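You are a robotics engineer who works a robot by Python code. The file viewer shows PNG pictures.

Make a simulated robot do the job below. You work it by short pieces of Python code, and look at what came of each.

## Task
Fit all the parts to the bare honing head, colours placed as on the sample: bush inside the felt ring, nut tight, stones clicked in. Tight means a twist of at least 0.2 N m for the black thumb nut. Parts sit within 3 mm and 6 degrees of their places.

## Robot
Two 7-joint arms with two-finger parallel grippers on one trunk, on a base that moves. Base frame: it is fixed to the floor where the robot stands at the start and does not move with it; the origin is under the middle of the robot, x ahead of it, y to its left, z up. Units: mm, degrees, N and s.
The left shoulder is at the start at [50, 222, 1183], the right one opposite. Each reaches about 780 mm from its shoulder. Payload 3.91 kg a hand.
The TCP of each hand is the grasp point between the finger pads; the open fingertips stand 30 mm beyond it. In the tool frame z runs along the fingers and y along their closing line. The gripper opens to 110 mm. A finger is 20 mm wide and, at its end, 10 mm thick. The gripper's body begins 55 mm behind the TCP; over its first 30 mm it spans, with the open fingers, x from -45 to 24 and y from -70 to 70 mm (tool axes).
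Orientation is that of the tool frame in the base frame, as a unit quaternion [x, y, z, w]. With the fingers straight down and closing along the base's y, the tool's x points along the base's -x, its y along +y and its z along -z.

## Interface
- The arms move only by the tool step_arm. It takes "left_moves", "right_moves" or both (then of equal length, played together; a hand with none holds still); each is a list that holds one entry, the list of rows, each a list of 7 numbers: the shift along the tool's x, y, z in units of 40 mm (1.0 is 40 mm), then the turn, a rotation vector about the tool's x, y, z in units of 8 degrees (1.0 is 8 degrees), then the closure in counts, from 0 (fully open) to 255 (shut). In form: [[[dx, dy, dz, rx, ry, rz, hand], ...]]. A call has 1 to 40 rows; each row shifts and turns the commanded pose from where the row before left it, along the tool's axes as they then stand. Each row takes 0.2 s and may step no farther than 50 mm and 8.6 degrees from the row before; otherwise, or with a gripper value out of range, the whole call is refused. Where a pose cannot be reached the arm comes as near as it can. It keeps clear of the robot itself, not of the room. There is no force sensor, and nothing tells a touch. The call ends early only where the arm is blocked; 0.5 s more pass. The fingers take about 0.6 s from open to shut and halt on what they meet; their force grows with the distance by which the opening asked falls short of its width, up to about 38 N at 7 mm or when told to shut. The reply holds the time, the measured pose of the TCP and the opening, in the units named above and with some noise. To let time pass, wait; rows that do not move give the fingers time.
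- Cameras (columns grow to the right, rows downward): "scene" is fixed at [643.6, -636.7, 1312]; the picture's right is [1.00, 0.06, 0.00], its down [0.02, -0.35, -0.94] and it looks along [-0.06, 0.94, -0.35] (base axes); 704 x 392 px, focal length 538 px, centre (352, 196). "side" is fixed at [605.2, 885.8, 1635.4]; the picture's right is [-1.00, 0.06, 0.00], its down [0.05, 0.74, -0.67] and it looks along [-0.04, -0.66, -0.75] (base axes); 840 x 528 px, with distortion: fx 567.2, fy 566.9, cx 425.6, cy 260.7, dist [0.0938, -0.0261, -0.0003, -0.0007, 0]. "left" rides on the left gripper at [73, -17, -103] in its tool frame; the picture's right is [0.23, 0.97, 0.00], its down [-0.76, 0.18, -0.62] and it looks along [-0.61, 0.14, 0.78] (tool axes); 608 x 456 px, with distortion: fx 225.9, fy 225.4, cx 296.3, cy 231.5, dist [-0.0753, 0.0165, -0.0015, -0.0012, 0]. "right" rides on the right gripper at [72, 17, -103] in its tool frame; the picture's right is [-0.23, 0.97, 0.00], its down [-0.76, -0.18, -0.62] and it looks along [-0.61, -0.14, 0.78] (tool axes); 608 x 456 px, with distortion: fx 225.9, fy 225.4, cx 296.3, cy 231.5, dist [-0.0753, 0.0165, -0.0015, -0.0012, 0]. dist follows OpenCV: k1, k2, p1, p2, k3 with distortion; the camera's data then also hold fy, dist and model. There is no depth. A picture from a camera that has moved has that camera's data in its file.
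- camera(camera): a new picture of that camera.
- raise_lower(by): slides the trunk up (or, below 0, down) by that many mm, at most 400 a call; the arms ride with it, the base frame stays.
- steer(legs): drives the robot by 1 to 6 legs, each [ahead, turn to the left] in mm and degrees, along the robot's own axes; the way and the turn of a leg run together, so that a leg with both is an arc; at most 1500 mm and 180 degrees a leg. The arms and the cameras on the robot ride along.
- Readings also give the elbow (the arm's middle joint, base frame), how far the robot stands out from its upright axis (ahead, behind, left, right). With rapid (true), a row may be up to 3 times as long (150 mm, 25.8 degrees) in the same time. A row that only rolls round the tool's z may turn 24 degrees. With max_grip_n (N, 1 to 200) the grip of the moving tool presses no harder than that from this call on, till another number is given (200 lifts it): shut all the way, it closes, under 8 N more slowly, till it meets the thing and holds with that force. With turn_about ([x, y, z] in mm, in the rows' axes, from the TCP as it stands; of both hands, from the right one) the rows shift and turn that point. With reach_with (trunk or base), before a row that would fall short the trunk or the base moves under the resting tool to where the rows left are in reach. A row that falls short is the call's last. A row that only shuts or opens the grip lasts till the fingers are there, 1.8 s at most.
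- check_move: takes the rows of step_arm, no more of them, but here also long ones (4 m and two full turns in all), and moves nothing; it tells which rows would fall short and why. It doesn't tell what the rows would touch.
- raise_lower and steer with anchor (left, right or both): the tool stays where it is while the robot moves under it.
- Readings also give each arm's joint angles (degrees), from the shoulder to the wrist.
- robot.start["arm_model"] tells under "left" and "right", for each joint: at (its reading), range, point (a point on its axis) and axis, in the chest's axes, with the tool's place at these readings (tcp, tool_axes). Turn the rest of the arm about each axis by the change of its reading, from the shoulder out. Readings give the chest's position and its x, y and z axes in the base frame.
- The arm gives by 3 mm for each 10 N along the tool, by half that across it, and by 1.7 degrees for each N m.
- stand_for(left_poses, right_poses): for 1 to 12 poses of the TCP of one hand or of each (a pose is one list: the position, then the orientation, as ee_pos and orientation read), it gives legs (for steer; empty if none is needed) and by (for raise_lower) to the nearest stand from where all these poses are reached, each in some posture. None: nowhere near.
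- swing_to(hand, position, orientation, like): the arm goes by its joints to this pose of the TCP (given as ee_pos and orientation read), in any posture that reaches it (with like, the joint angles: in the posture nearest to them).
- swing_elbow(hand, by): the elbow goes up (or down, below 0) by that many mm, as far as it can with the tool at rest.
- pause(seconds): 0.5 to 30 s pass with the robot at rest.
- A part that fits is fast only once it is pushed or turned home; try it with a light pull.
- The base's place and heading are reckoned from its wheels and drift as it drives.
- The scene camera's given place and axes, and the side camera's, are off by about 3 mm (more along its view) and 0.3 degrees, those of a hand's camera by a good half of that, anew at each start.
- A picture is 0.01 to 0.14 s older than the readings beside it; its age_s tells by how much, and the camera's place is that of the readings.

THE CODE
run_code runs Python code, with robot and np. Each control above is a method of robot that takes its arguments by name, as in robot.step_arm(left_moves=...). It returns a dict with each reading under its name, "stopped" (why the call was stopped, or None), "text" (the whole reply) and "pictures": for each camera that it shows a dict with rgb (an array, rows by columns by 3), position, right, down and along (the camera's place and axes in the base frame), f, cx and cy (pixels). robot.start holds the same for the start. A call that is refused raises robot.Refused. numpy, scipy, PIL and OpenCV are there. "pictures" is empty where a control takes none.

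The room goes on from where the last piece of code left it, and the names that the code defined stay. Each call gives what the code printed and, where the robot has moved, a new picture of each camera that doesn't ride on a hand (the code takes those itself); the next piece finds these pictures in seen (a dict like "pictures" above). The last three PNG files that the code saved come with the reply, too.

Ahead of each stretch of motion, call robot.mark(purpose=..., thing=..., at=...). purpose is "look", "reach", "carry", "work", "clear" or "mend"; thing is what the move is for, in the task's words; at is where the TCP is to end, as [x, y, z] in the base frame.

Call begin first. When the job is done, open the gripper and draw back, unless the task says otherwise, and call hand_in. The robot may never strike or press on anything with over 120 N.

Request:
begin()

```text
The code runs in /workdir/runs/start0.
t: 0.0
left_ee_pos: [285.7, 435.2, 1101.4]
left_orientation: [0.0, 1.0, 0.0, 0.0]
left_width: 109.8
left_joint angles: [34.4, 112.4, -25.4, 117.9, 111.3, -90.8, 16.8]
left_elbow: [4.2, 499.6, 1281.3]
right_ee_pos: [339.8, 34.7, 1138.4]
right_orientation: [-0.001, 1.0, 0.0, -0.001]
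right_width: 109.8
right_joint angles: [101.6, 7.7, -74.1, 98.3, -75.6, 105.1, -85.8]
right_elbow: [341.1, -241.5, 1248.5]
trunk travel left (down, up): [-425.0, 57.0]
robot x, y, heading: [1.3, 1.9, 0.1]
stands out: [402.0, 293.0, 567.0, 297.0]
chest position: [-0.2, -0.1, 1183.7]
chest axes: [[1.0, 0.0, 0.0], [0.0, 1.0, 0.0], [0.0, 0.0, 1.0]]
at 0 s; pictures: scene, side
```

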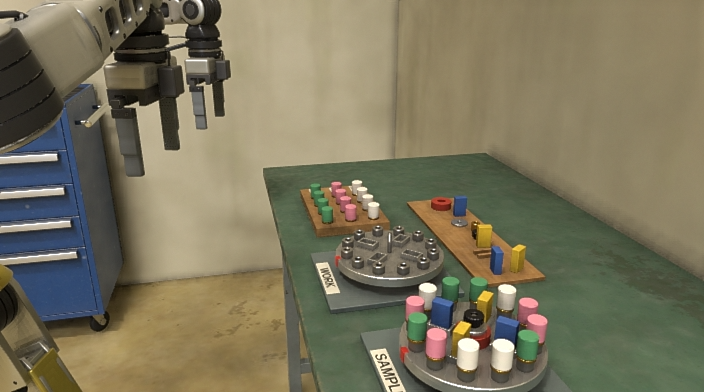

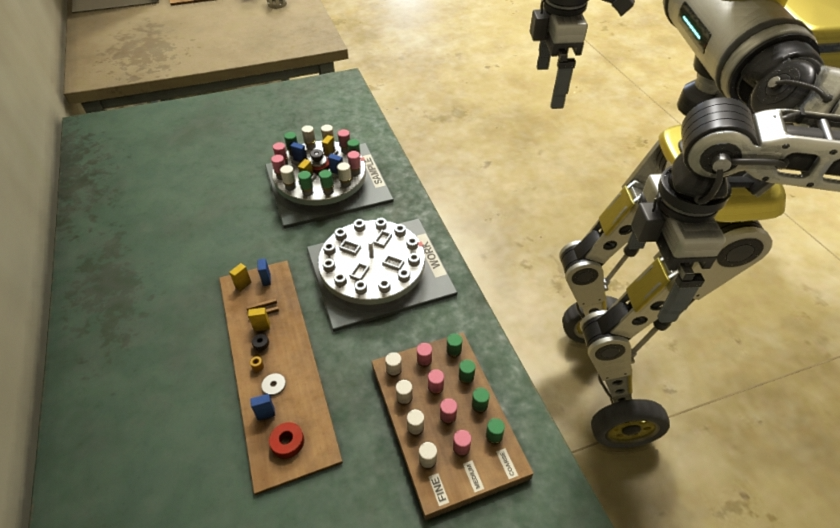

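```python
import numpy as np, cv2, json, os
from PIL import Image
print(os.getcwd())
st=robot.start
print(st.keys())
print(st['text'])
print(st['arm_model'])
for k,v in st['pictures'].items():
    print(k,{a:b for a,b in v.items() if a!='rgb'})
def crop(p,box,s,name):
    im=Image.fromarray(p['rgb'] if isinstance(p,dict) else p).crop(box)
    im=im.resize((int(im.width*s),int(im.height*s)),Image.LANCZOS); im.save(name)
crop(st['pictures']['scene'],(290,160,580,392),4,'a.png')
crop(st['pictures']['side'],(210,110,470,340),4.5,'b.png')
crop(st['pictures']['side'],(210,250,540,528),3.5,'c.png')
```

```text
/workdir/runs/start0
dict_keys(['stopped', 'text', 't', 'left_ee_pos', 'left_orientation', 'left_width', 'left_joint angles', 'left_elbow', 'right_ee_pos', 'right_orientation', 'right_width', 'right_joint angles', 'right_elbow', 'trunk travel left (down, up)', 'robot x, y, heading', 'stands out', 'chest position', 'chest axes', 'pictures', 'arm_model'])
t: 0.0
left_ee_pos: [285.7, 435.2, 1101.4]
left_orientation: [0.0, 1.0, 0.0, 0.0]
left_width: 109.8
left_joint angles: [34.4, 112.4, -25.4, 117.9, 111.3, -90.8, 16.8]
left_elbow: [4.2, 499.6, 1281.3]
right_ee_pos: [339.8, 34.7, 1138.4]
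right_orientation: [-0.001, 1.0, 0.0, -0.001]
right_width: 109.8
right_joint angles: [101.6, 7.7, -74.1, 98.3, -75.6, 105.1, -85.8]
right_elbow: [341.1, -241.5, 1248.5]
trunk travel left (down, up): [-425.0, 57.0]
robot x, y, heading: [1.3, 1.9, 0.1]
stands out: [402.0, 293.0, 567.0, 297.0]
chest position: [-0.2, -0.1, 1183.7]
chest axes: [[1.0, 0.0, 0.0], [0.0, 1.0, 0.0], [0.0, 0.0, 1.0]]
{'left': {'at': [34.4, 112.38, -25.42, 117.93, 111.29, -90.79, 16.8], 'range': [[-66.0, 170.0], [-23.0, 147.0], [-147.0, 147.0], [2.0, 144.0], [-164.0, 164.0], [-115.0, 115.0], [-172.0, 172.0]], 'point': [[50.0, 157.8, 0.0], [50.0, 222.2, 0.0], [30.8, 304.8, 28.1], [5.4, 500.7, 97.2], [98.9, 492.0, 105.7], [286.3, 435.4, 108.6], [286.4, 435.4, 53.6]], 'axis': [[0.0, -1.0, 0.0], [0.8251, 0.0, 0.565], [0.2152, -0.9247, -0.3142], [0.1176, 0.3439, -0.9316], [-0.9573, 0.2887, -0.0143], [-0.2887, -0.9574, -0.0003], [-0.0006, -0.0001, 1.0]], 'slides': [False, False, False, False, False, False, False], 'tcp': [286.5, 435.4, -81.4], 'tool_axes': [[-1.0, -0.0005, -0.0006], [-0.0005, 1.0, 0.0001], [0.0006, 0.0001, -1.0]]}, 'right': {'at': [101.61, 7.69, -74.15, 98.34, -75.62, 105.13, -85.83], 'range': [[-66.0, 170.0], [-23.0, 147.0], [-147.0, 147.0], [2.0, 144.0], [-164.0, 164.0], [-115.0, 115.0], [-172.0, 172.0]], 'point': [[50.0, -157.8, 0.0], [50.0, -222.2, 0.0], [136.7, -234.2, 17.8], [340.3, -243.0, 65.2], [353.2, -154.2, 94.1], [339.5, 34.3, 145.3], [339.5, 34.4, 90.3]], 'axis': [[0.0, -1.0, 0.0], [0.2013, 0.0, -0.9795], [0.9707, -0.1339, 0.1994], [-0.2294, -0.2707, 0.9349], [-0.0703, 0.9627, 0.2614], [-0.9973, -0.0728, -0.0001], [0.0001, 0.0004, -1.0]], 'slides': [False, False, False, False, False, False, False], 'tcp': [339.5, 34.4, -44.7], 'tool_axes': [[-1.0, -0.0001, -0.0001], [-0.0001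, 1.0, 0.0004], [0.0001, 0.0004, -1.0]]}}
scene {'position': array([ 643.6, -636.7, 1312. ]), 'right': array([0.9982, 0.0606, 0.    ]), 'down': array([ 0.0212, -0.3487, -0.937 ]), 'along': array([-0.0568,  0.9353, -0.3493]), 'f': 538.5, 'cx': 352.0, 'cy': 196.0, 'age_s': 0.033}
right {'position': array([ 267.9,   51.5, 1241.8]), 'right': array([2.267e-01, 9.740e-01, 4.000e-04]), 'down': array([ 0.762 , -0.1776,  0.6228]), 'along': array([ 0.6067, -0.1408, -0.7824]), 'f': 225.9, 'cx': 296.3, 'cy': 231.5, 'fy': 225.4, 'dist': array([-0.0753,  0.0165, -0.0015, -0.0012,  0.    ]), 'model': 'radial', 'age_s': 0.029}
left {'position': array([ 213.9,  418.2, 1204.3]), 'right': array([-2.284e-01,  9.735e-01,  6.000e-04]), 'down': array([0.7614, 0.1782, 0.6234]), 'along': array([ 0.6068,  0.1427, -0.7819]), 'f': 225.9, 'cx': 296.3, 'cy': 231.5, 'fy': 225.4, 'dist': array([-0.0753,  0.0165, -0.0015, -0.0012,  0.    ]), 'model': 'radial', 'age_s': 0.046}
side {'position': array([ 605.2,  885.8, 1635.4]), 'right': array([-0.9979,  0.064 ,  0.    ]), 'down': array([ 0.0478,  0.7448, -0.6656]), 'along': array([-0.0426, -0.6642, -0.7463]), 'f': 567.2, 'cx': 425.6, 'cy': 260.7, 'fy': 566.9, 'dist': array([ 0.0938, -0.0261, -0.0003, -0.0007,  0.    ]), 'model': 'radial', 'age_s': 0.03}
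at 0 s; pictures: a.png, b.png, c.png
```

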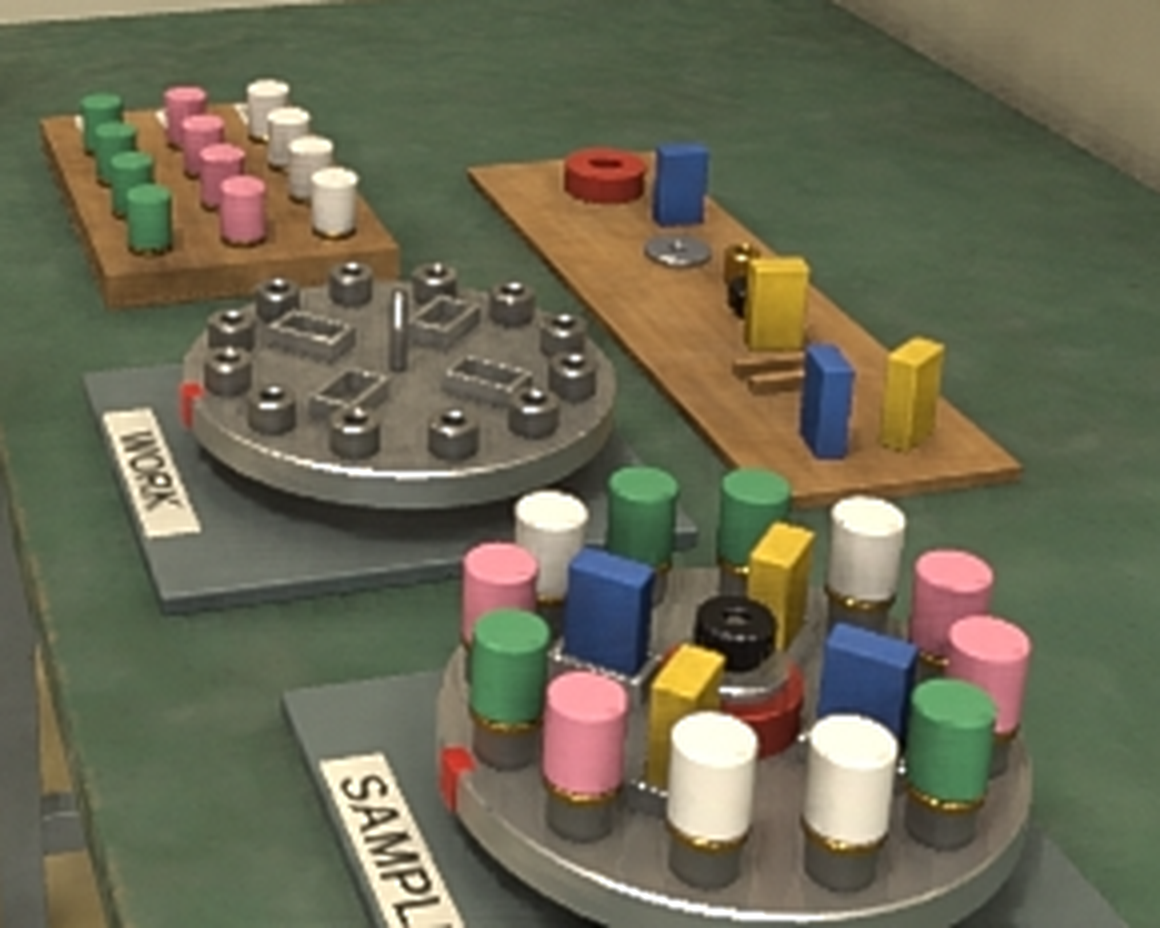

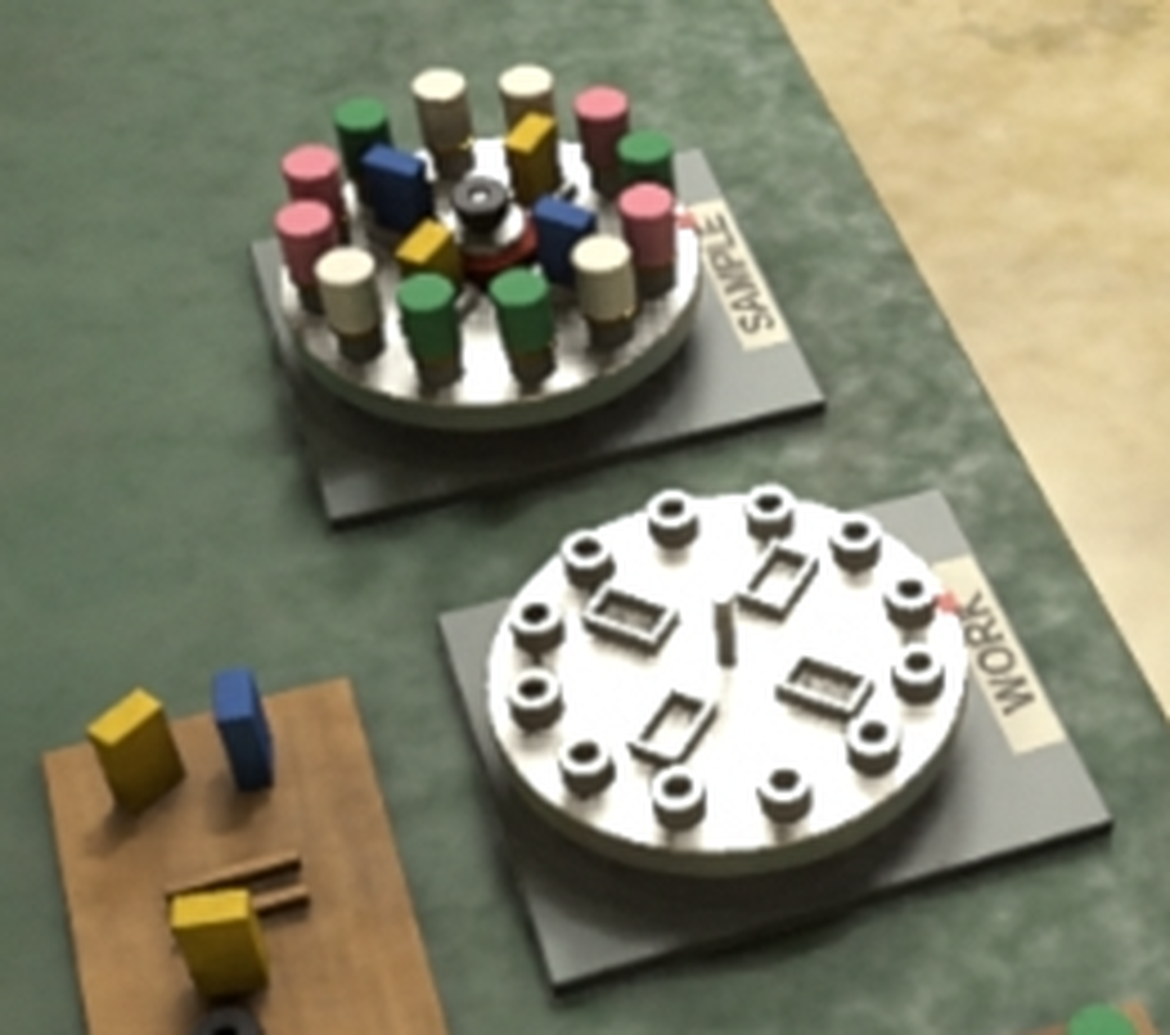

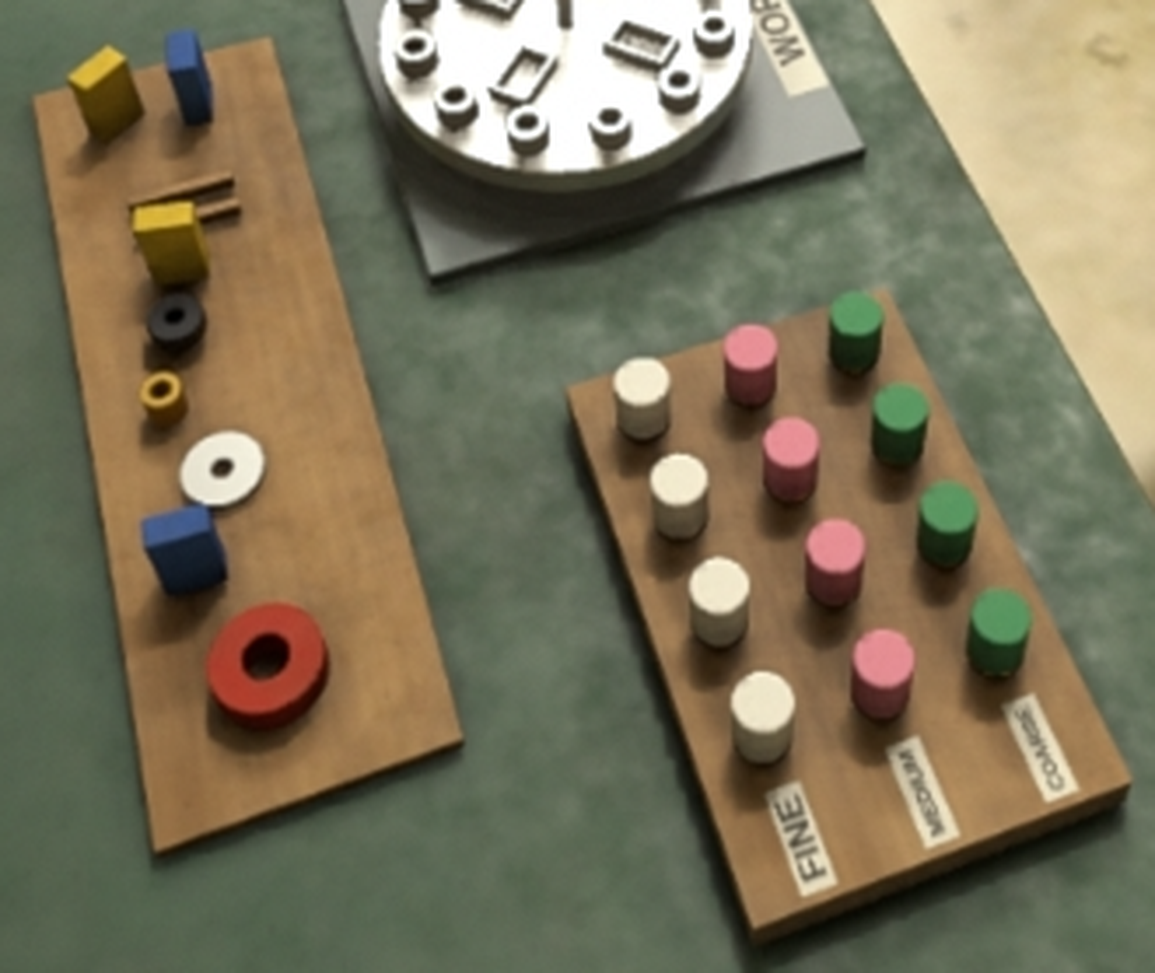

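```python
crop(st['pictures']['right'],(0,0,608,456),2,'a.png')
crop(st['pictures']['left'],(0,0,608,456),2,'b.png')
crop(st['pictures']['scene'],(400,185,560,295),8,'c.png')
```

```text
at 0 s; pictures: a.png, b.png, c.png
```

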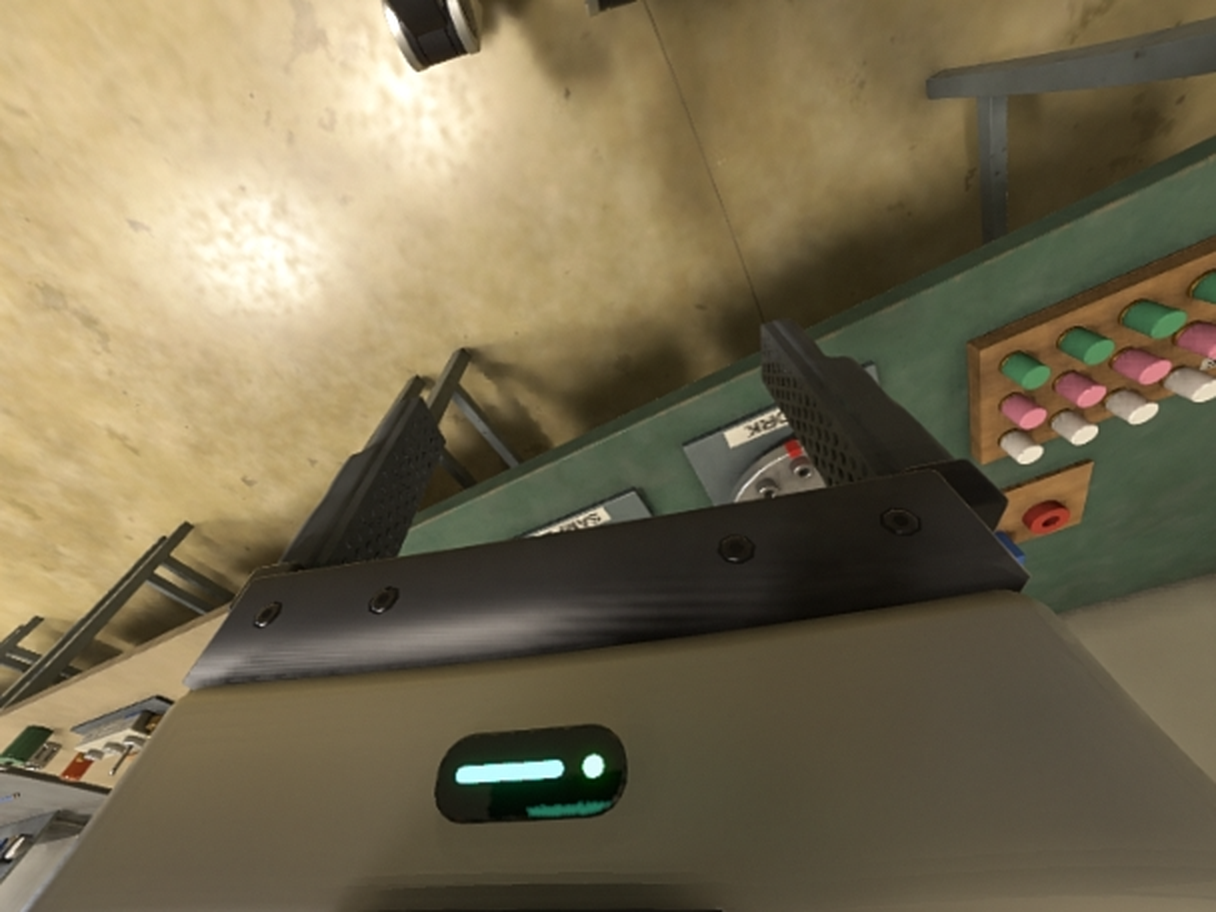

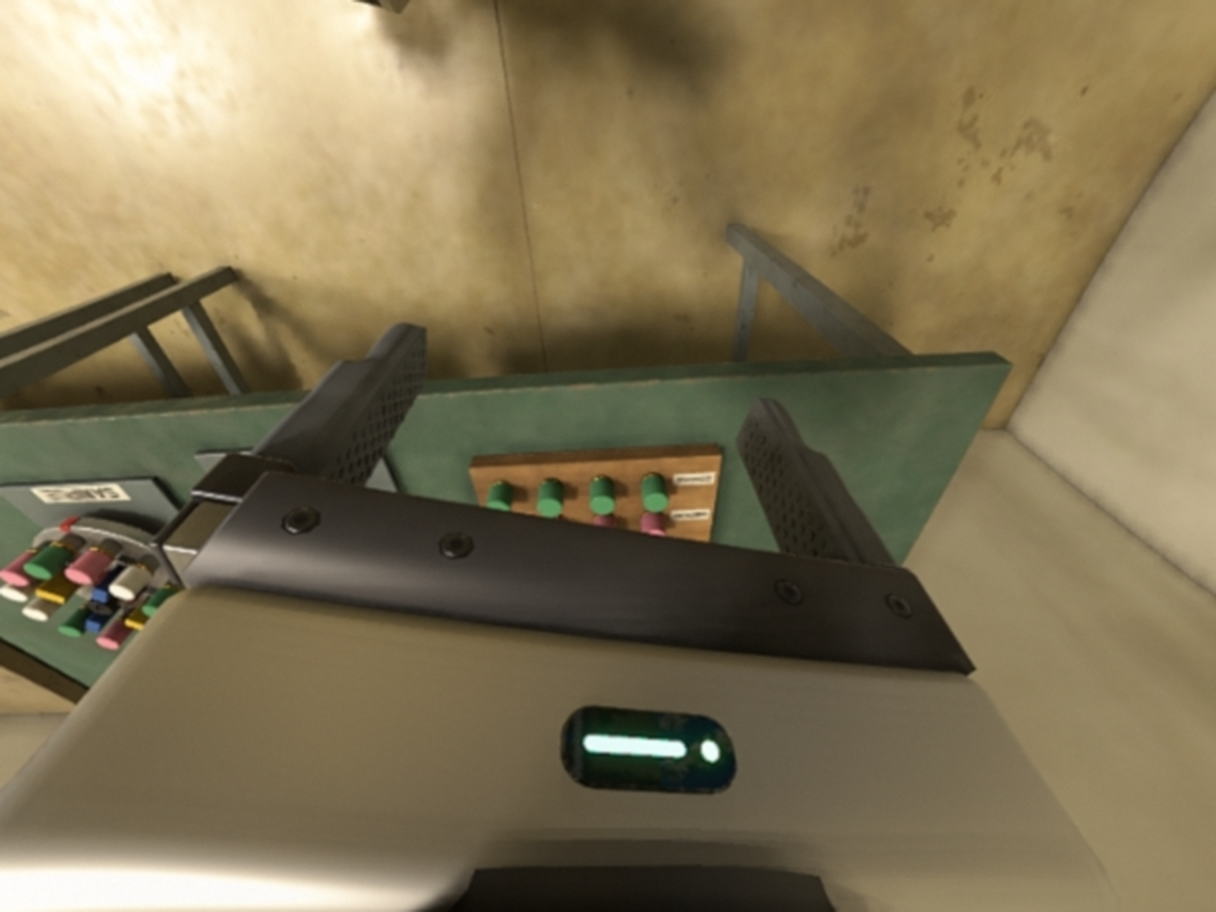

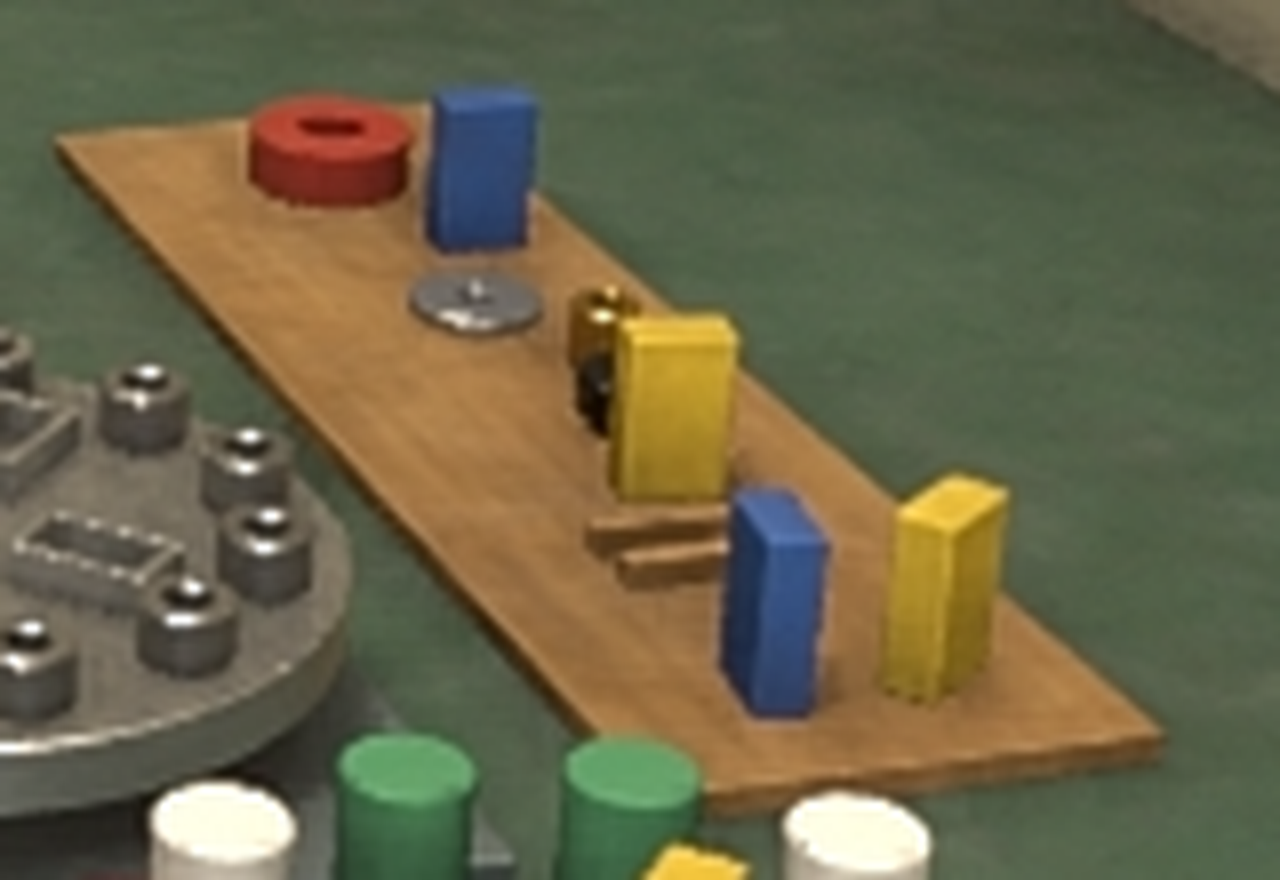

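```python
from scipy.spatial.transform import Rotation as Rot
from scipy.optimize import least_squares
from PIL import ImageDraw
def camK(p):
    return np.array([[p['f'],0,p['cx']],[0,p.get('fy',p['f']),p['cy']],[0,0,1.]]), np.array(p.get('dist',np.zeros(5)),float)
def camR(p):
    M=np.array([p['right'],p['down'],p['along']],float)
    U,_,V=np.linalg.svd(M); return U@V
def proj(p,X):
    X=np.atleast_2d(np.array(X,float)); K,d=camK(p)
    c=(X-p['position'])@camR(p).T
    x=c[:,0]/c[:,2]; y=c[:,1]/c[:,2]; r2=x*x+y*y
    k=1+d[0]*r2+d[1]*r2**2+d[4]*r2**3
    xd=x*k+2*d[2]*x*y+d[3]*(r2+2*x*x); yd=y*k+d[2]*(r2+2*y*y)+2*d[3]*x*y
    return np.stack([K[0,0]*xd+K[0,2],K[1,1]*yd+K[1,2]],1)
def ray(p,uv):
    K,d=camK(p)
    n=cv2.undistortPointsIter(np.array(uv,float).reshape(-1,1,2),K,d,None,None,(3,100,1e-9)).reshape(-1,2)
    v=np.c_[n,np.ones(len(n))]@camR(p)
    return v/np.linalg.norm(v,axis=1,keepdims=True)
def onz(p,uv,z):
    v=ray(p,uv); o=np.array(p['position'],float)
    return o+v*((z-o[2])/v[:,2:3])
def tri(obs):
    A=np.zeros((3,3)); b=np.zeros(3)
    for p,uv in obs:
        v=ray(p,uv)[0]; M=np.eye(3)-np.outer(v,v); A+=M; b+=M@p['position']
    X=np.linalg.solve(A,b)
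    return X,[np.round(proj(p,X)[0]-uv,2) for p,uv in obs]
def avg(cam,n=8):
    ps=[robot.camera(camera=cam)['pictures'][cam] for i in range(n)]
    q=dict(ps[-1]); q['rgb']=np.mean([p['rgb'] for p in ps],0).round().astype(np.uint8)
    for k in ['position','right','down','along']: q[k]=np.mean([p[k] for p in ps],0)
    return q
def gcrop(p,box,s,name,step=10,pts=None,lines=None,gain=1.0,grid=True):
    # pixel centre convention: pixel i has coordinate i
    rgb=p['rgb'] if isinstance(p,dict) else p
    if gain!=1: rgb=(255*(rgb/255.)**(1/gain)).astype(np.uint8)
    im=Image.fromarray(rgb).crop(box); im=im.resize((int(im.width*s),int(im.height*s)),Image.BICUBIC)
    d=ImageDraw.Draw(im)
    f=lambda u,v:((u-box[0]+.5)*s,(v-box[1]+.5)*s)
    if grid:
        for u in range((box[0]//step+1)*step,box[2],step):
            x,_=f(u,0); d.line([(x,0),(x,8)],fill=(255,255,0)); d.text((x-8,10),str(u),fill=(255,255,0))
            for v in range((box[1]//step+1)*step,box[3],step):
                x,y=f(u,v); d.ellipse([x-1,y-1,x+1,y+1],fill=(0,255,255))
        for v in range((box[1]//step+1)*step,box[3],step):
            _,y=f(0,v); d.line([(0,y),(8,y)],fill=(255,255,0)); d.text((10,y-5),str(v),fill=(255,255,0))
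    if pts is not None:
        for u,v in pts:
            x,y=f(u,v); d.line([(x-4,y),(x+4,y)],fill=(255,0,255)); d.line([(x,y-4),(x,y+4)],fill=(255,0,255))
    if lines is not None:
        for L in lines: d.line([f(u,v) for u,v in L],fill=(255,0,255))
    if name: im.save(name)
    return im
SC=avg('scene'); SD=avg('side')
gcrop(SC,(325,215,455,295),10,'a.png')
gcrop(SD,(310,210,435,310),10,'b.png')
gcrop(SC,(390,270,555,392),8,'c.png')
r=robot.camera(camera='side'); print(r['text'])
```

```text
taken
at 0 s; pictures: a.png, b.png, c.png
```

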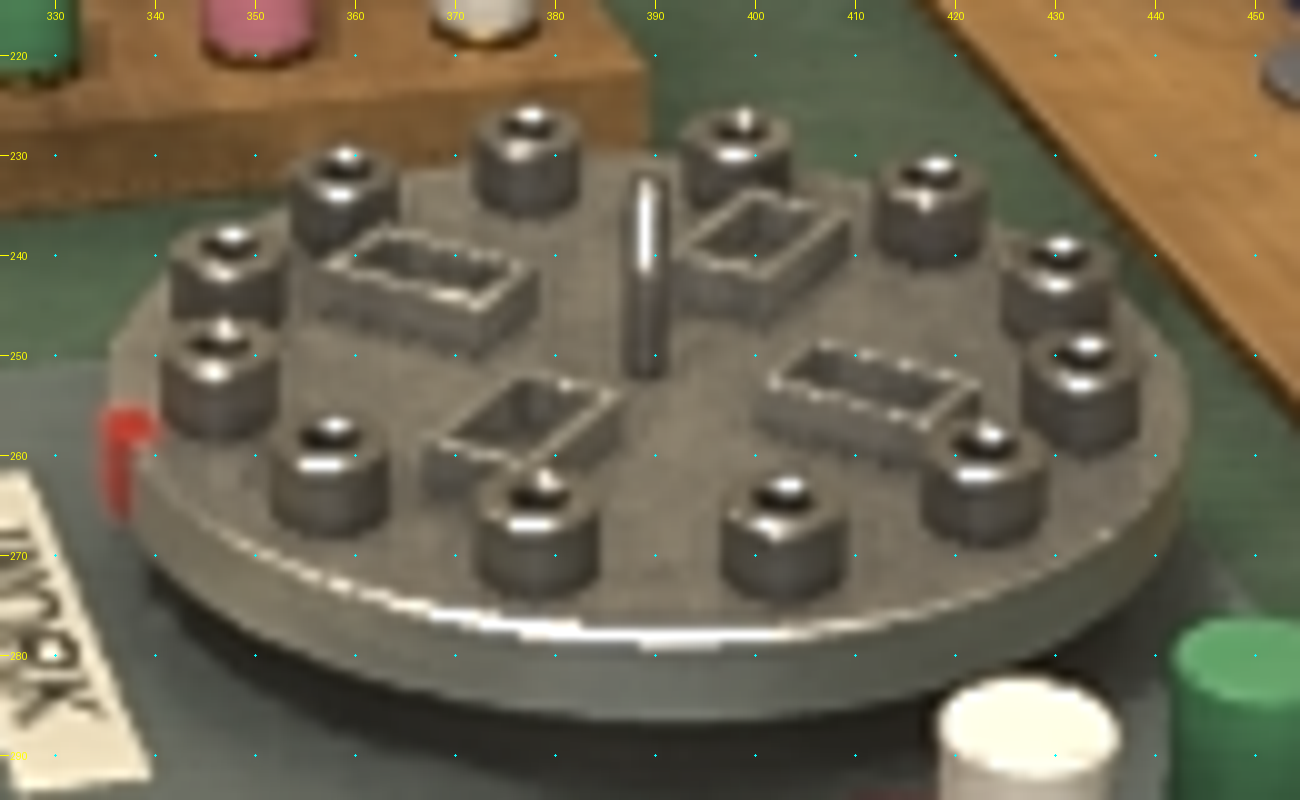

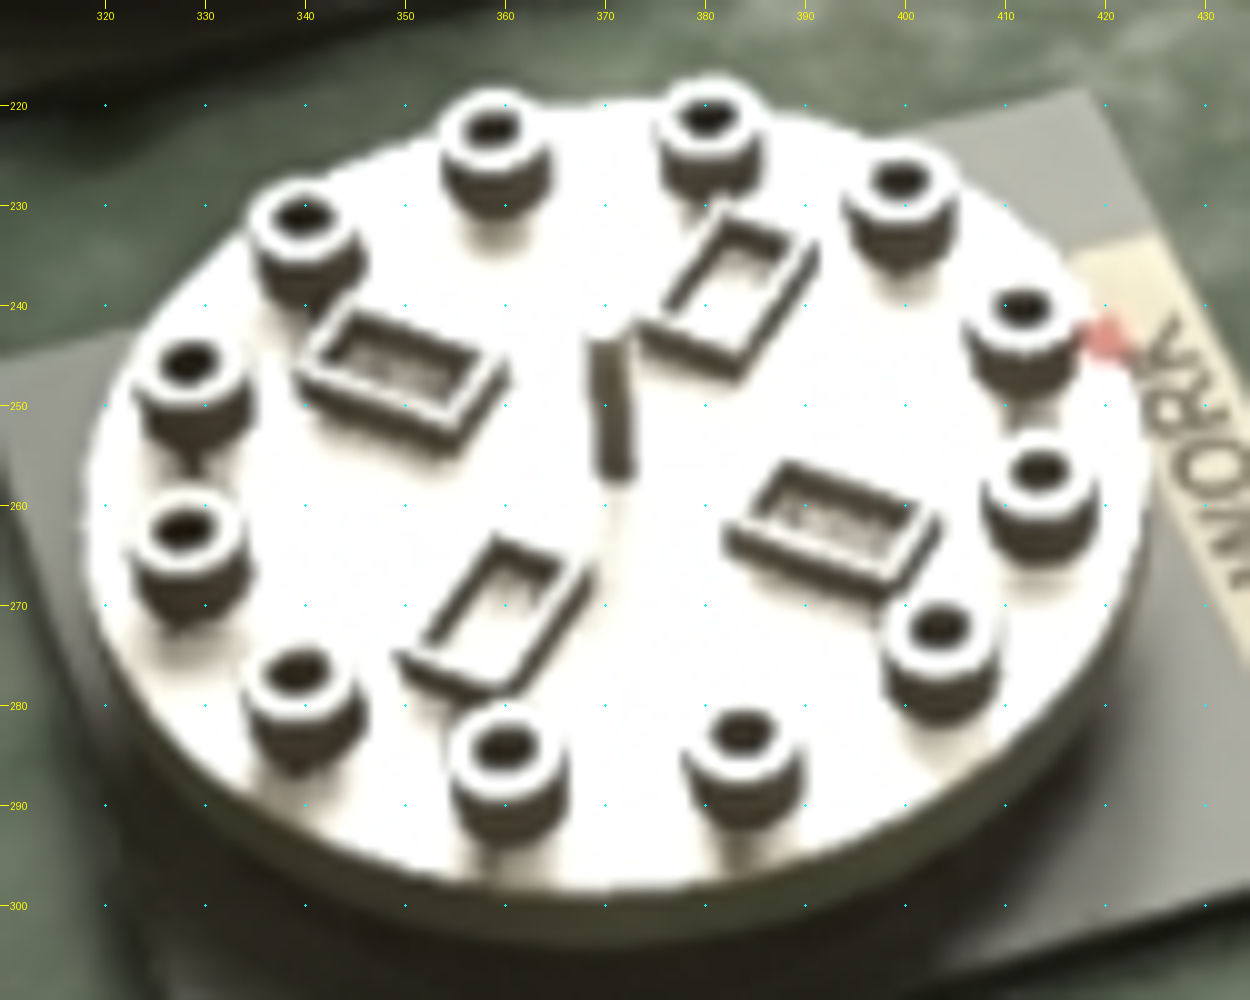

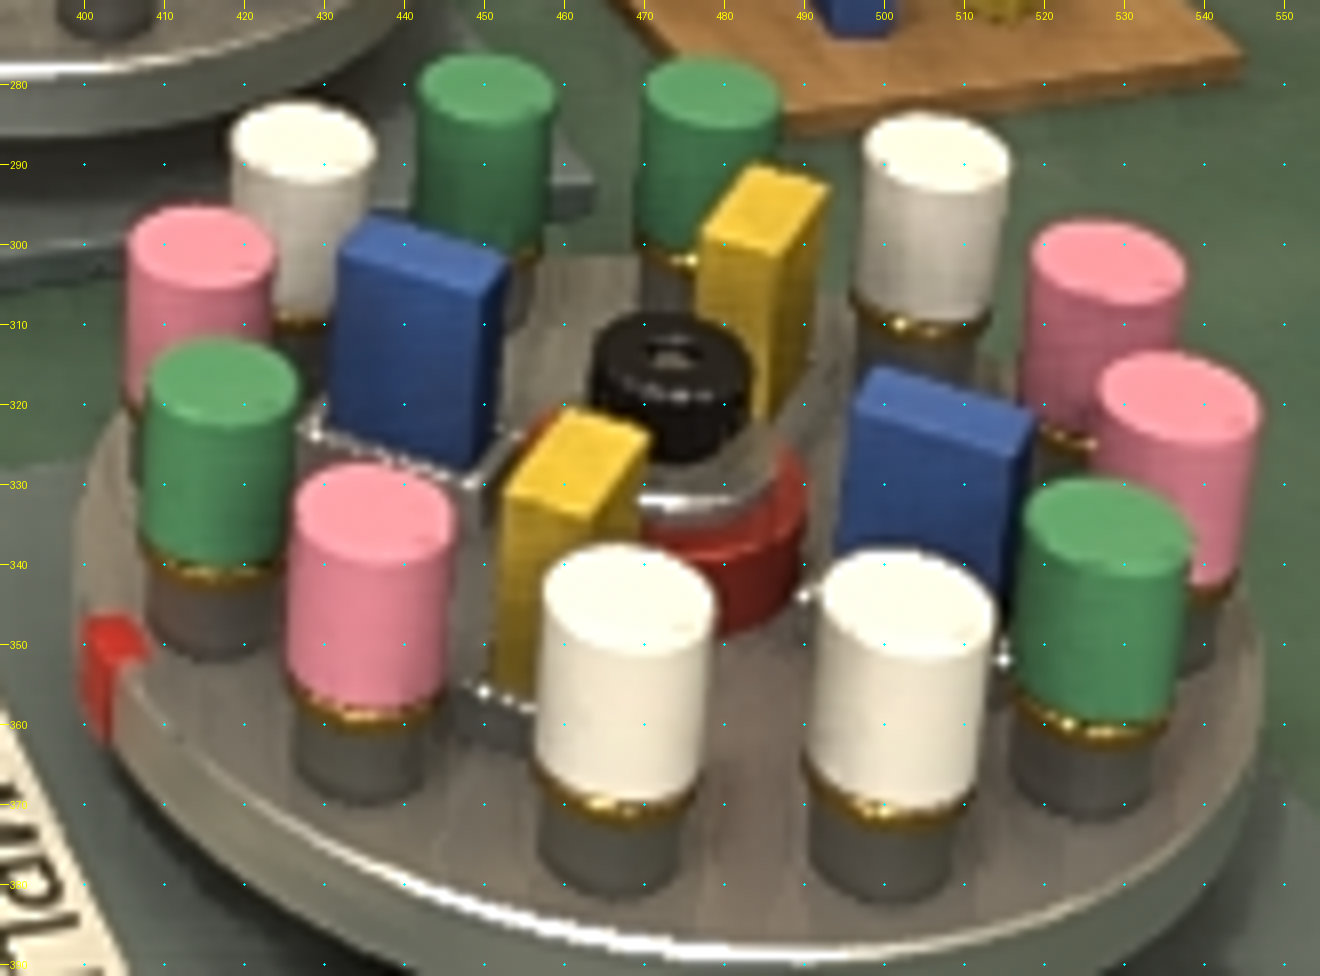

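```python
def c2p(xy,box,s): return np.array([xy[0]/s+box[0]-.5, xy[1]/s+box[1]-.5])
bA=(325,215); bB=(310,210)
# sockets starting at the red mark, going toward -y (anticlockwise from above)
sa=[(219,345),(329,436),(538,497),(784,500),(985,442),(1081,355),(1057,258),(930,175),(737,131),(527,128),(345,168),(228,246)]
sb=[(1023,309),(900,180),(708,117),(492,130),(303,217),(190,362),(185,530),(298,672),(505,748),(743,733),(941,626),(1040,471)]
SOCK=[]
for a,b in zip(sa,sb):
    X,e=tri([(SC,c2p(a,bA,10)),(SD,c2p(b,bB,10))]); SOCK.append(X); print(X.round(1),e)
SOCK=np.array(SOCK); c=SOCK.mean(0); print(c, np.linalg.norm(SOCK-c,axis=1).round(1), np.degrees(np.arctan2(*(SOCK-c)[:,1::-1].T)).round(1))
gcrop(SC,(295,170,400,240),12,'a.png')
gcrop(SD,(365,325,540,525),6,'b.png')
gcrop(SD,(260,115,375,215),10,'c.png')
```

```text
[584.5 188.1 907.5] [array([0.3 , 0.02]), array([ 0.29, -0.04])]
[605.1 154.7 907.9] [array([0.39, 0.02]), array([ 0.35, -0.03])]
[639.6 136.  907.6] [array([ 0.39, -0.  ]), array([ 0.34, -0.01])]
[678.9 137.1 907.7] [array([ 0.37, -0.02]), array([0.33, 0.01])]
[712.3 158.2 908.4] [array([ 0.39, -0.04]), array([0.36, 0.02])]
[730.7 192.4 908. ] [array([ 0.42, -0.06]), array([0.42, 0.04])]
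[729.6 231.7 907.6] [array([ 0.43, -0.06]), array([0.45, 0.04])]
[709.2 265.1 908. ] [array([ 0.44, -0.05]), array([0.48, 0.02])]
[674.5 283.5 907.7] [array([ 0.45, -0.03]), array([0.51, 0.  ])]
[635.4 282.7 907.6] [array([ 0.36, -0.  ]), array([ 0.4 , -0.02])]
[602.1 261.7 907.9] [array([0.14, 0.01]), array([ 0.15, -0.01])]
[583.4 227.3 907.7] [array([0.32, 0.02]), array([ 0.33, -0.04])]
[657.10418066 209.87366746 907.79812626] [75.8 75.8 75.9 75.9 75.6 75.6 75.7 75.9 75.7 76.  75.6 75.8] [-163.3 -133.3 -103.3  -73.3  -43.1  -13.3   16.7   46.7   76.7  106.6
  136.7  166.7]
at 0 s; pictures: a.png, b.png, c.png
```

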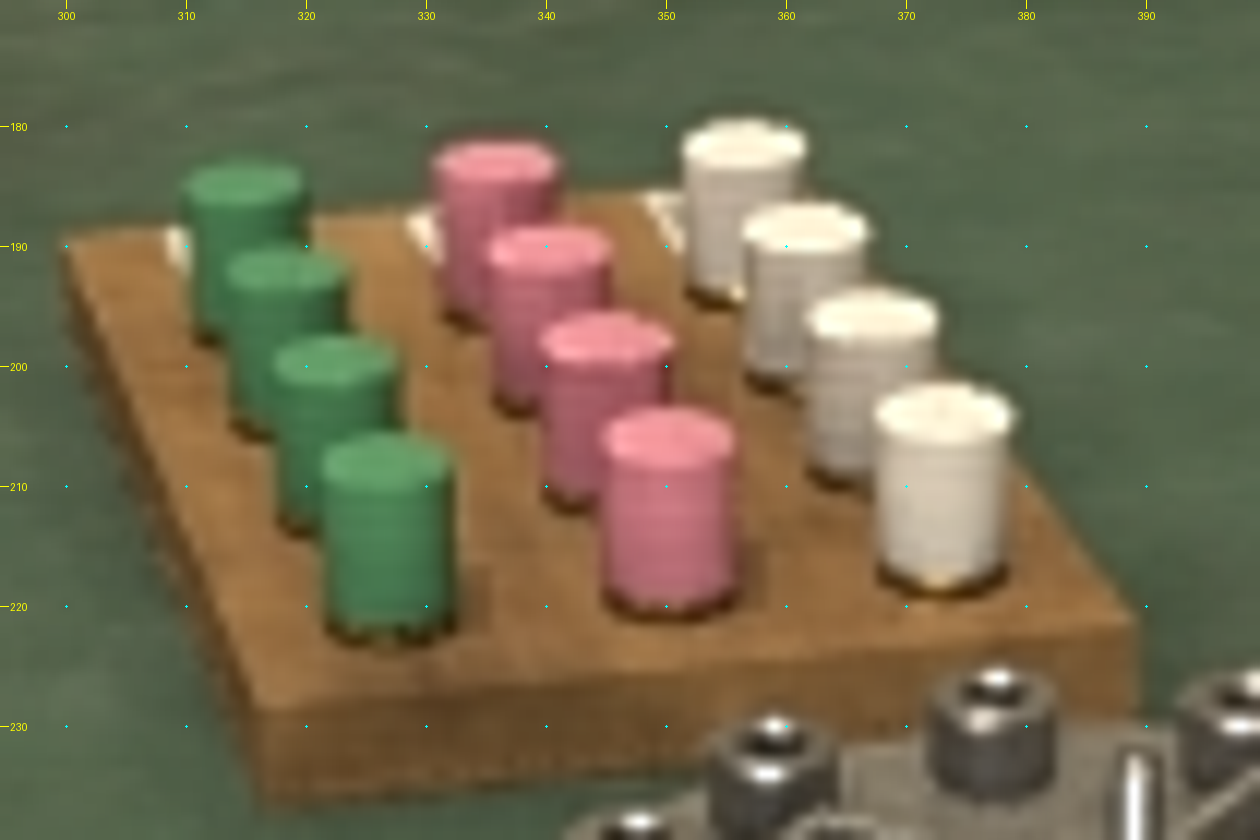

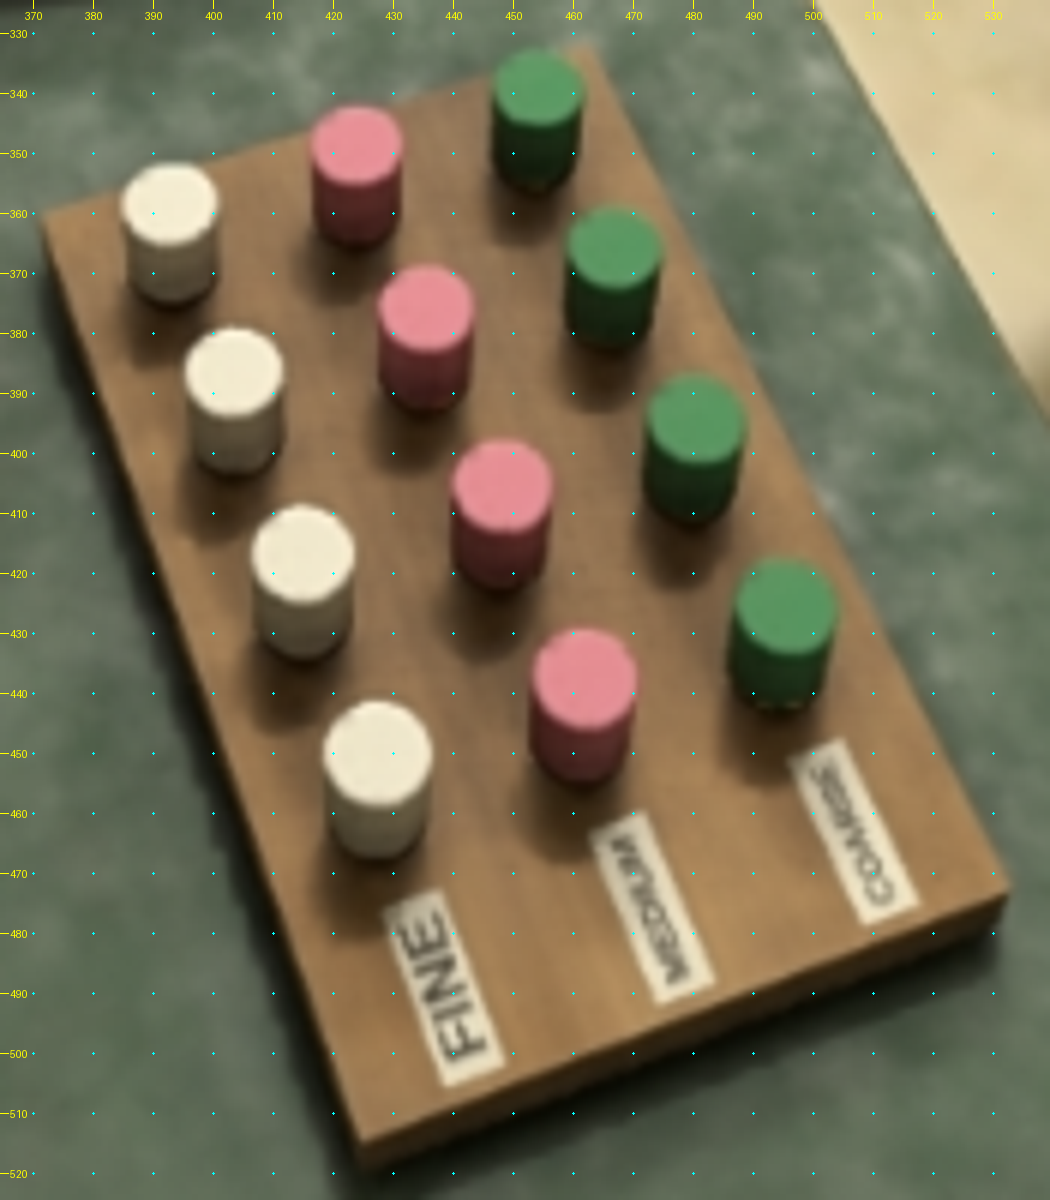

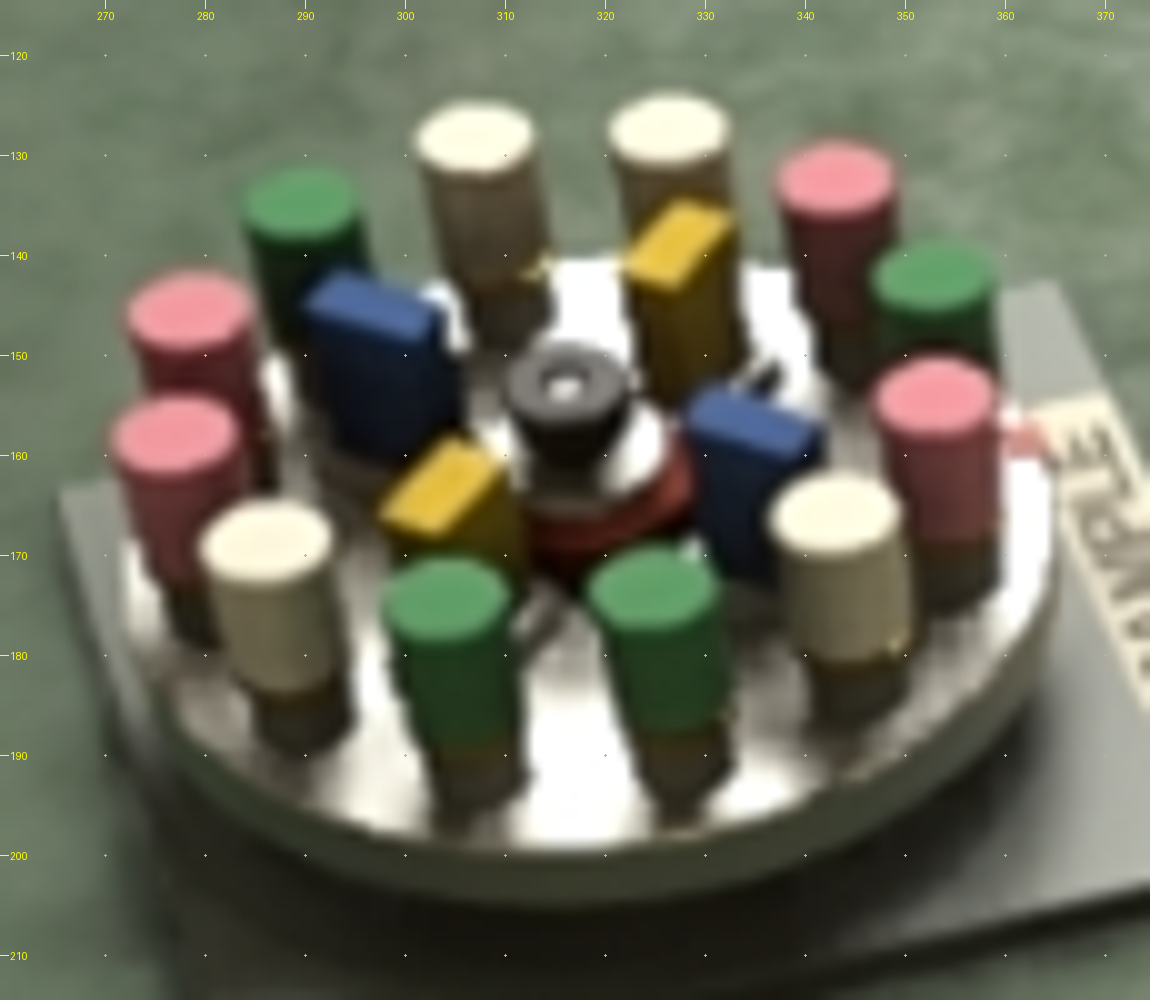

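```python
bA=(295,170); bB=(365,325)
ra={'G':[(388,460),(336,358),(288,269),(245,183)],'P':[(670,432),(607,336),(550,247),(496,162)],'W':[(944,408),(873,312),(806,223),(744,142)]}
rb={'G':[(538,88),(614,246),(696,418),(786,606)],'P':[(357,144),(426,307),(503,484),(585,677)],'W':[(170,203),(234,371),(303,553),(377,752)]}
RACK={}
for k in ra:
    for i in range(4):
        X,e=tri([(SC,c2p(ra[k][i],bA,12)),(SD,c2p(rb[k][i],bB,6))]); RACK[k+str(i)]=X; print(k,i,X.round(1),e)
# sample
bA=(390,270); bB=(260,115)
sa=[(223,381),(374,513),(629,598),(906,602),(1107,527),(1179,396),(1108,261),(937,152),(712,93),(486,89),(303,141),(200,246)]
sb=[(933,275),(836,177),(669,128),(475,137),(301,202),(189,309),(175,433),(267,540),(446,600),(654,587),(835,512),(937,394)]
SAM=[]
for a,b in zip(sa,sb):
    X,e=tri([(SC,c2p(a,bA,8)),(SD,c2p(b,bB,10))]); SAM.append(X); print(X.round(1),e)
SAM=np.array(SAM); c=SAM.mean(0); print(c, np.linalg.norm(SAM-c,axis=1).round(1), np.degrees(np.arctan2(*(SAM-c)[:,1::-1].T)).round(1))
for n,a,b in [('nut',(671,358),(566,381)),('blue1',(423,253),(375,304)),('blue2',(944,411),(754,422)),('y1',(577,461),(678,243)),('y2',(765,208),(445,486)),('mark',(115,636),(1023,440))]:
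    print(n,tri([(SC,c2p(a,bA,8)),(SD,c2p(b,bB,10))]))
print('mark',tri([(SC,c2p((130,425),(325,215),10)),(SD,c2p((1105,338),(310,210),10))]))
print('post top',tri([(SC,c2p((645,180),(325,215),10)),(SD,c2p((607,325),(310,210),10))]))
print('post bot',tri([(SC,c2p((645,372),(325,215),10)),(SD,c2p((616,470),(310,210),10))]))
gcrop(SC,(420,185,535,285),11,'a.png')
gcrop(SD,(215,250,300,375),9,'b.png')
gcrop(SD,(235,345,325,470),9,'c.png')
```

```text
G 0 [529.1 395.5 899.1] [array([0.2 , 0.03]), array([ 0.27, -0.05])]
G 1 [514.8 443.3 899.4] [array([0.24, 0.04]), array([ 0.35, -0.07])]
G 2 [500.5 490.8 898.9] [array([0.26, 0.04]), array([ 0.41, -0.08])]
G 3 [486.3 538.9 898.8] [array([0.21, 0.04]), array([ 0.36, -0.07])]
P 0 [576.8 409.9 899.8] [array([0.13, 0.01]), array([ 0.18, -0.02])]
P 1 [562.6 457.5 899.5] [array([0.25, 0.02]), array([ 0.36, -0.05])]
P 2 [548.2 505.2 899.2] [array([0.17, 0.02]), array([ 0.28, -0.04])]
P 3 [533.9 553.1 899.2] [array([0.25, 0.03]), array([ 0.42, -0.07])]
W 0 [624.4 424.3 899.9] [array([0.22, 0.  ]), array([ 0.31, -0.02])]
W 1 [610.2 472.  899.8] [array([0.18, 0.  ]), array([ 0.28, -0.02])]
W 2 [595.9 519.8 899.8] [array([0.21, 0.01]), array([ 0.34, -0.04])]
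W 3 [581.8 567.5 899.5] [array([0.27, 0.01]), array([ 0.48, -0.06])]
[690.2 -61.6 939.4] [array([ 0.49, -0.03]), array([0.3 , 0.02])]
[710.5 -95.3 939.5] [array([ 0.5 , -0.05]), array([0.29, 0.03])]
[ 745.  -113.8  939.6] [array([ 0.57, -0.08]), array([0.32, 0.06])]
[ 784.2 -112.4  939.7] [array([ 0.63, -0.12]), array([0.35, 0.09])]
[817.4 -92.  939.5] [array([ 0.74, -0.18]), array([0.43, 0.13])]
[836.4 -57.3 939.8] [array([ 0.51, -0.14]), array([0.32, 0.1 ])]
[835.1 -18.3 939.7] [array([ 0.51, -0.14]), array([0.34, 0.11])]
[814.6  15.1 939.7] [array([ 0.44, -0.11]), array([0.32, 0.08])]
[779.8  33.9 939.2] [array([ 0.37, -0.08]), array([0.28, 0.06])]
[740.9  32.6 939.4] [array([ 0.52, -0.08]), array([0.39, 0.06])]
[707.6  12.3 939.6] [array([ 0.42, -0.04]), array([0.3 , 0.03])]
[688.6 -22.9 939.7] [array([ 0.54, -0.04]), array([0.36, 0.02])]
[762.53662809 -39.98308648 939.5585832 ] [75.5 76.  75.8 75.6 75.6 75.8 75.7 75.8 75.9 75.7 75.8 75.9] [-163.3 -133.3 -103.3  -73.3  -43.5  -13.2   16.6   46.6   76.8  106.6
  136.4  167. ]
nut (array([762.56694034, -40.12973518, 932.60285132]), [array([ 0.62, -0.11]), array([0.41, 0.08])])
blue1 (array([758.86495484, -28.70318113, 952.65269213]), [array([28.58, -5.54]), array([19.55,  2.99])])
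blue2 (array([765.08181814, -52.61334982, 924.24702931]), [array([-30.49,   4.59]), array([-18.68,  -4.47])])
y1 (array([742.14679044, -77.38112395, 937.66810092]), [array([ 0.24, -0.03]), array([0.14, 0.02])])
y2 (array([782.95311732,  -1.96568826, 937.7673544 ]), [array([ 0.33, -0.07]), array([0.23, 0.05])])
mark (array([675.56783127, -65.50690736, 894.56586319]), [array([ 0.94, -0.04]), array([0.58, 0.02])])
mark (array([569.65825655, 183.48719088, 894.17494577]), [array([0.35, 0.03]), array([ 0.33, -0.05])])
post top (array([656.38291237, 209.57435506, 930.55433982]), [array([ 0.33, -0.01]), array([ 0.33, -0.  ])])
post bot (array([657.37123219, 209.83966938, 893.88331301]), [array([ 0.38, -0.01]), array([ 0.38, -0.01])])
at 0 s; pictures: a.png, b.png, c.png
```

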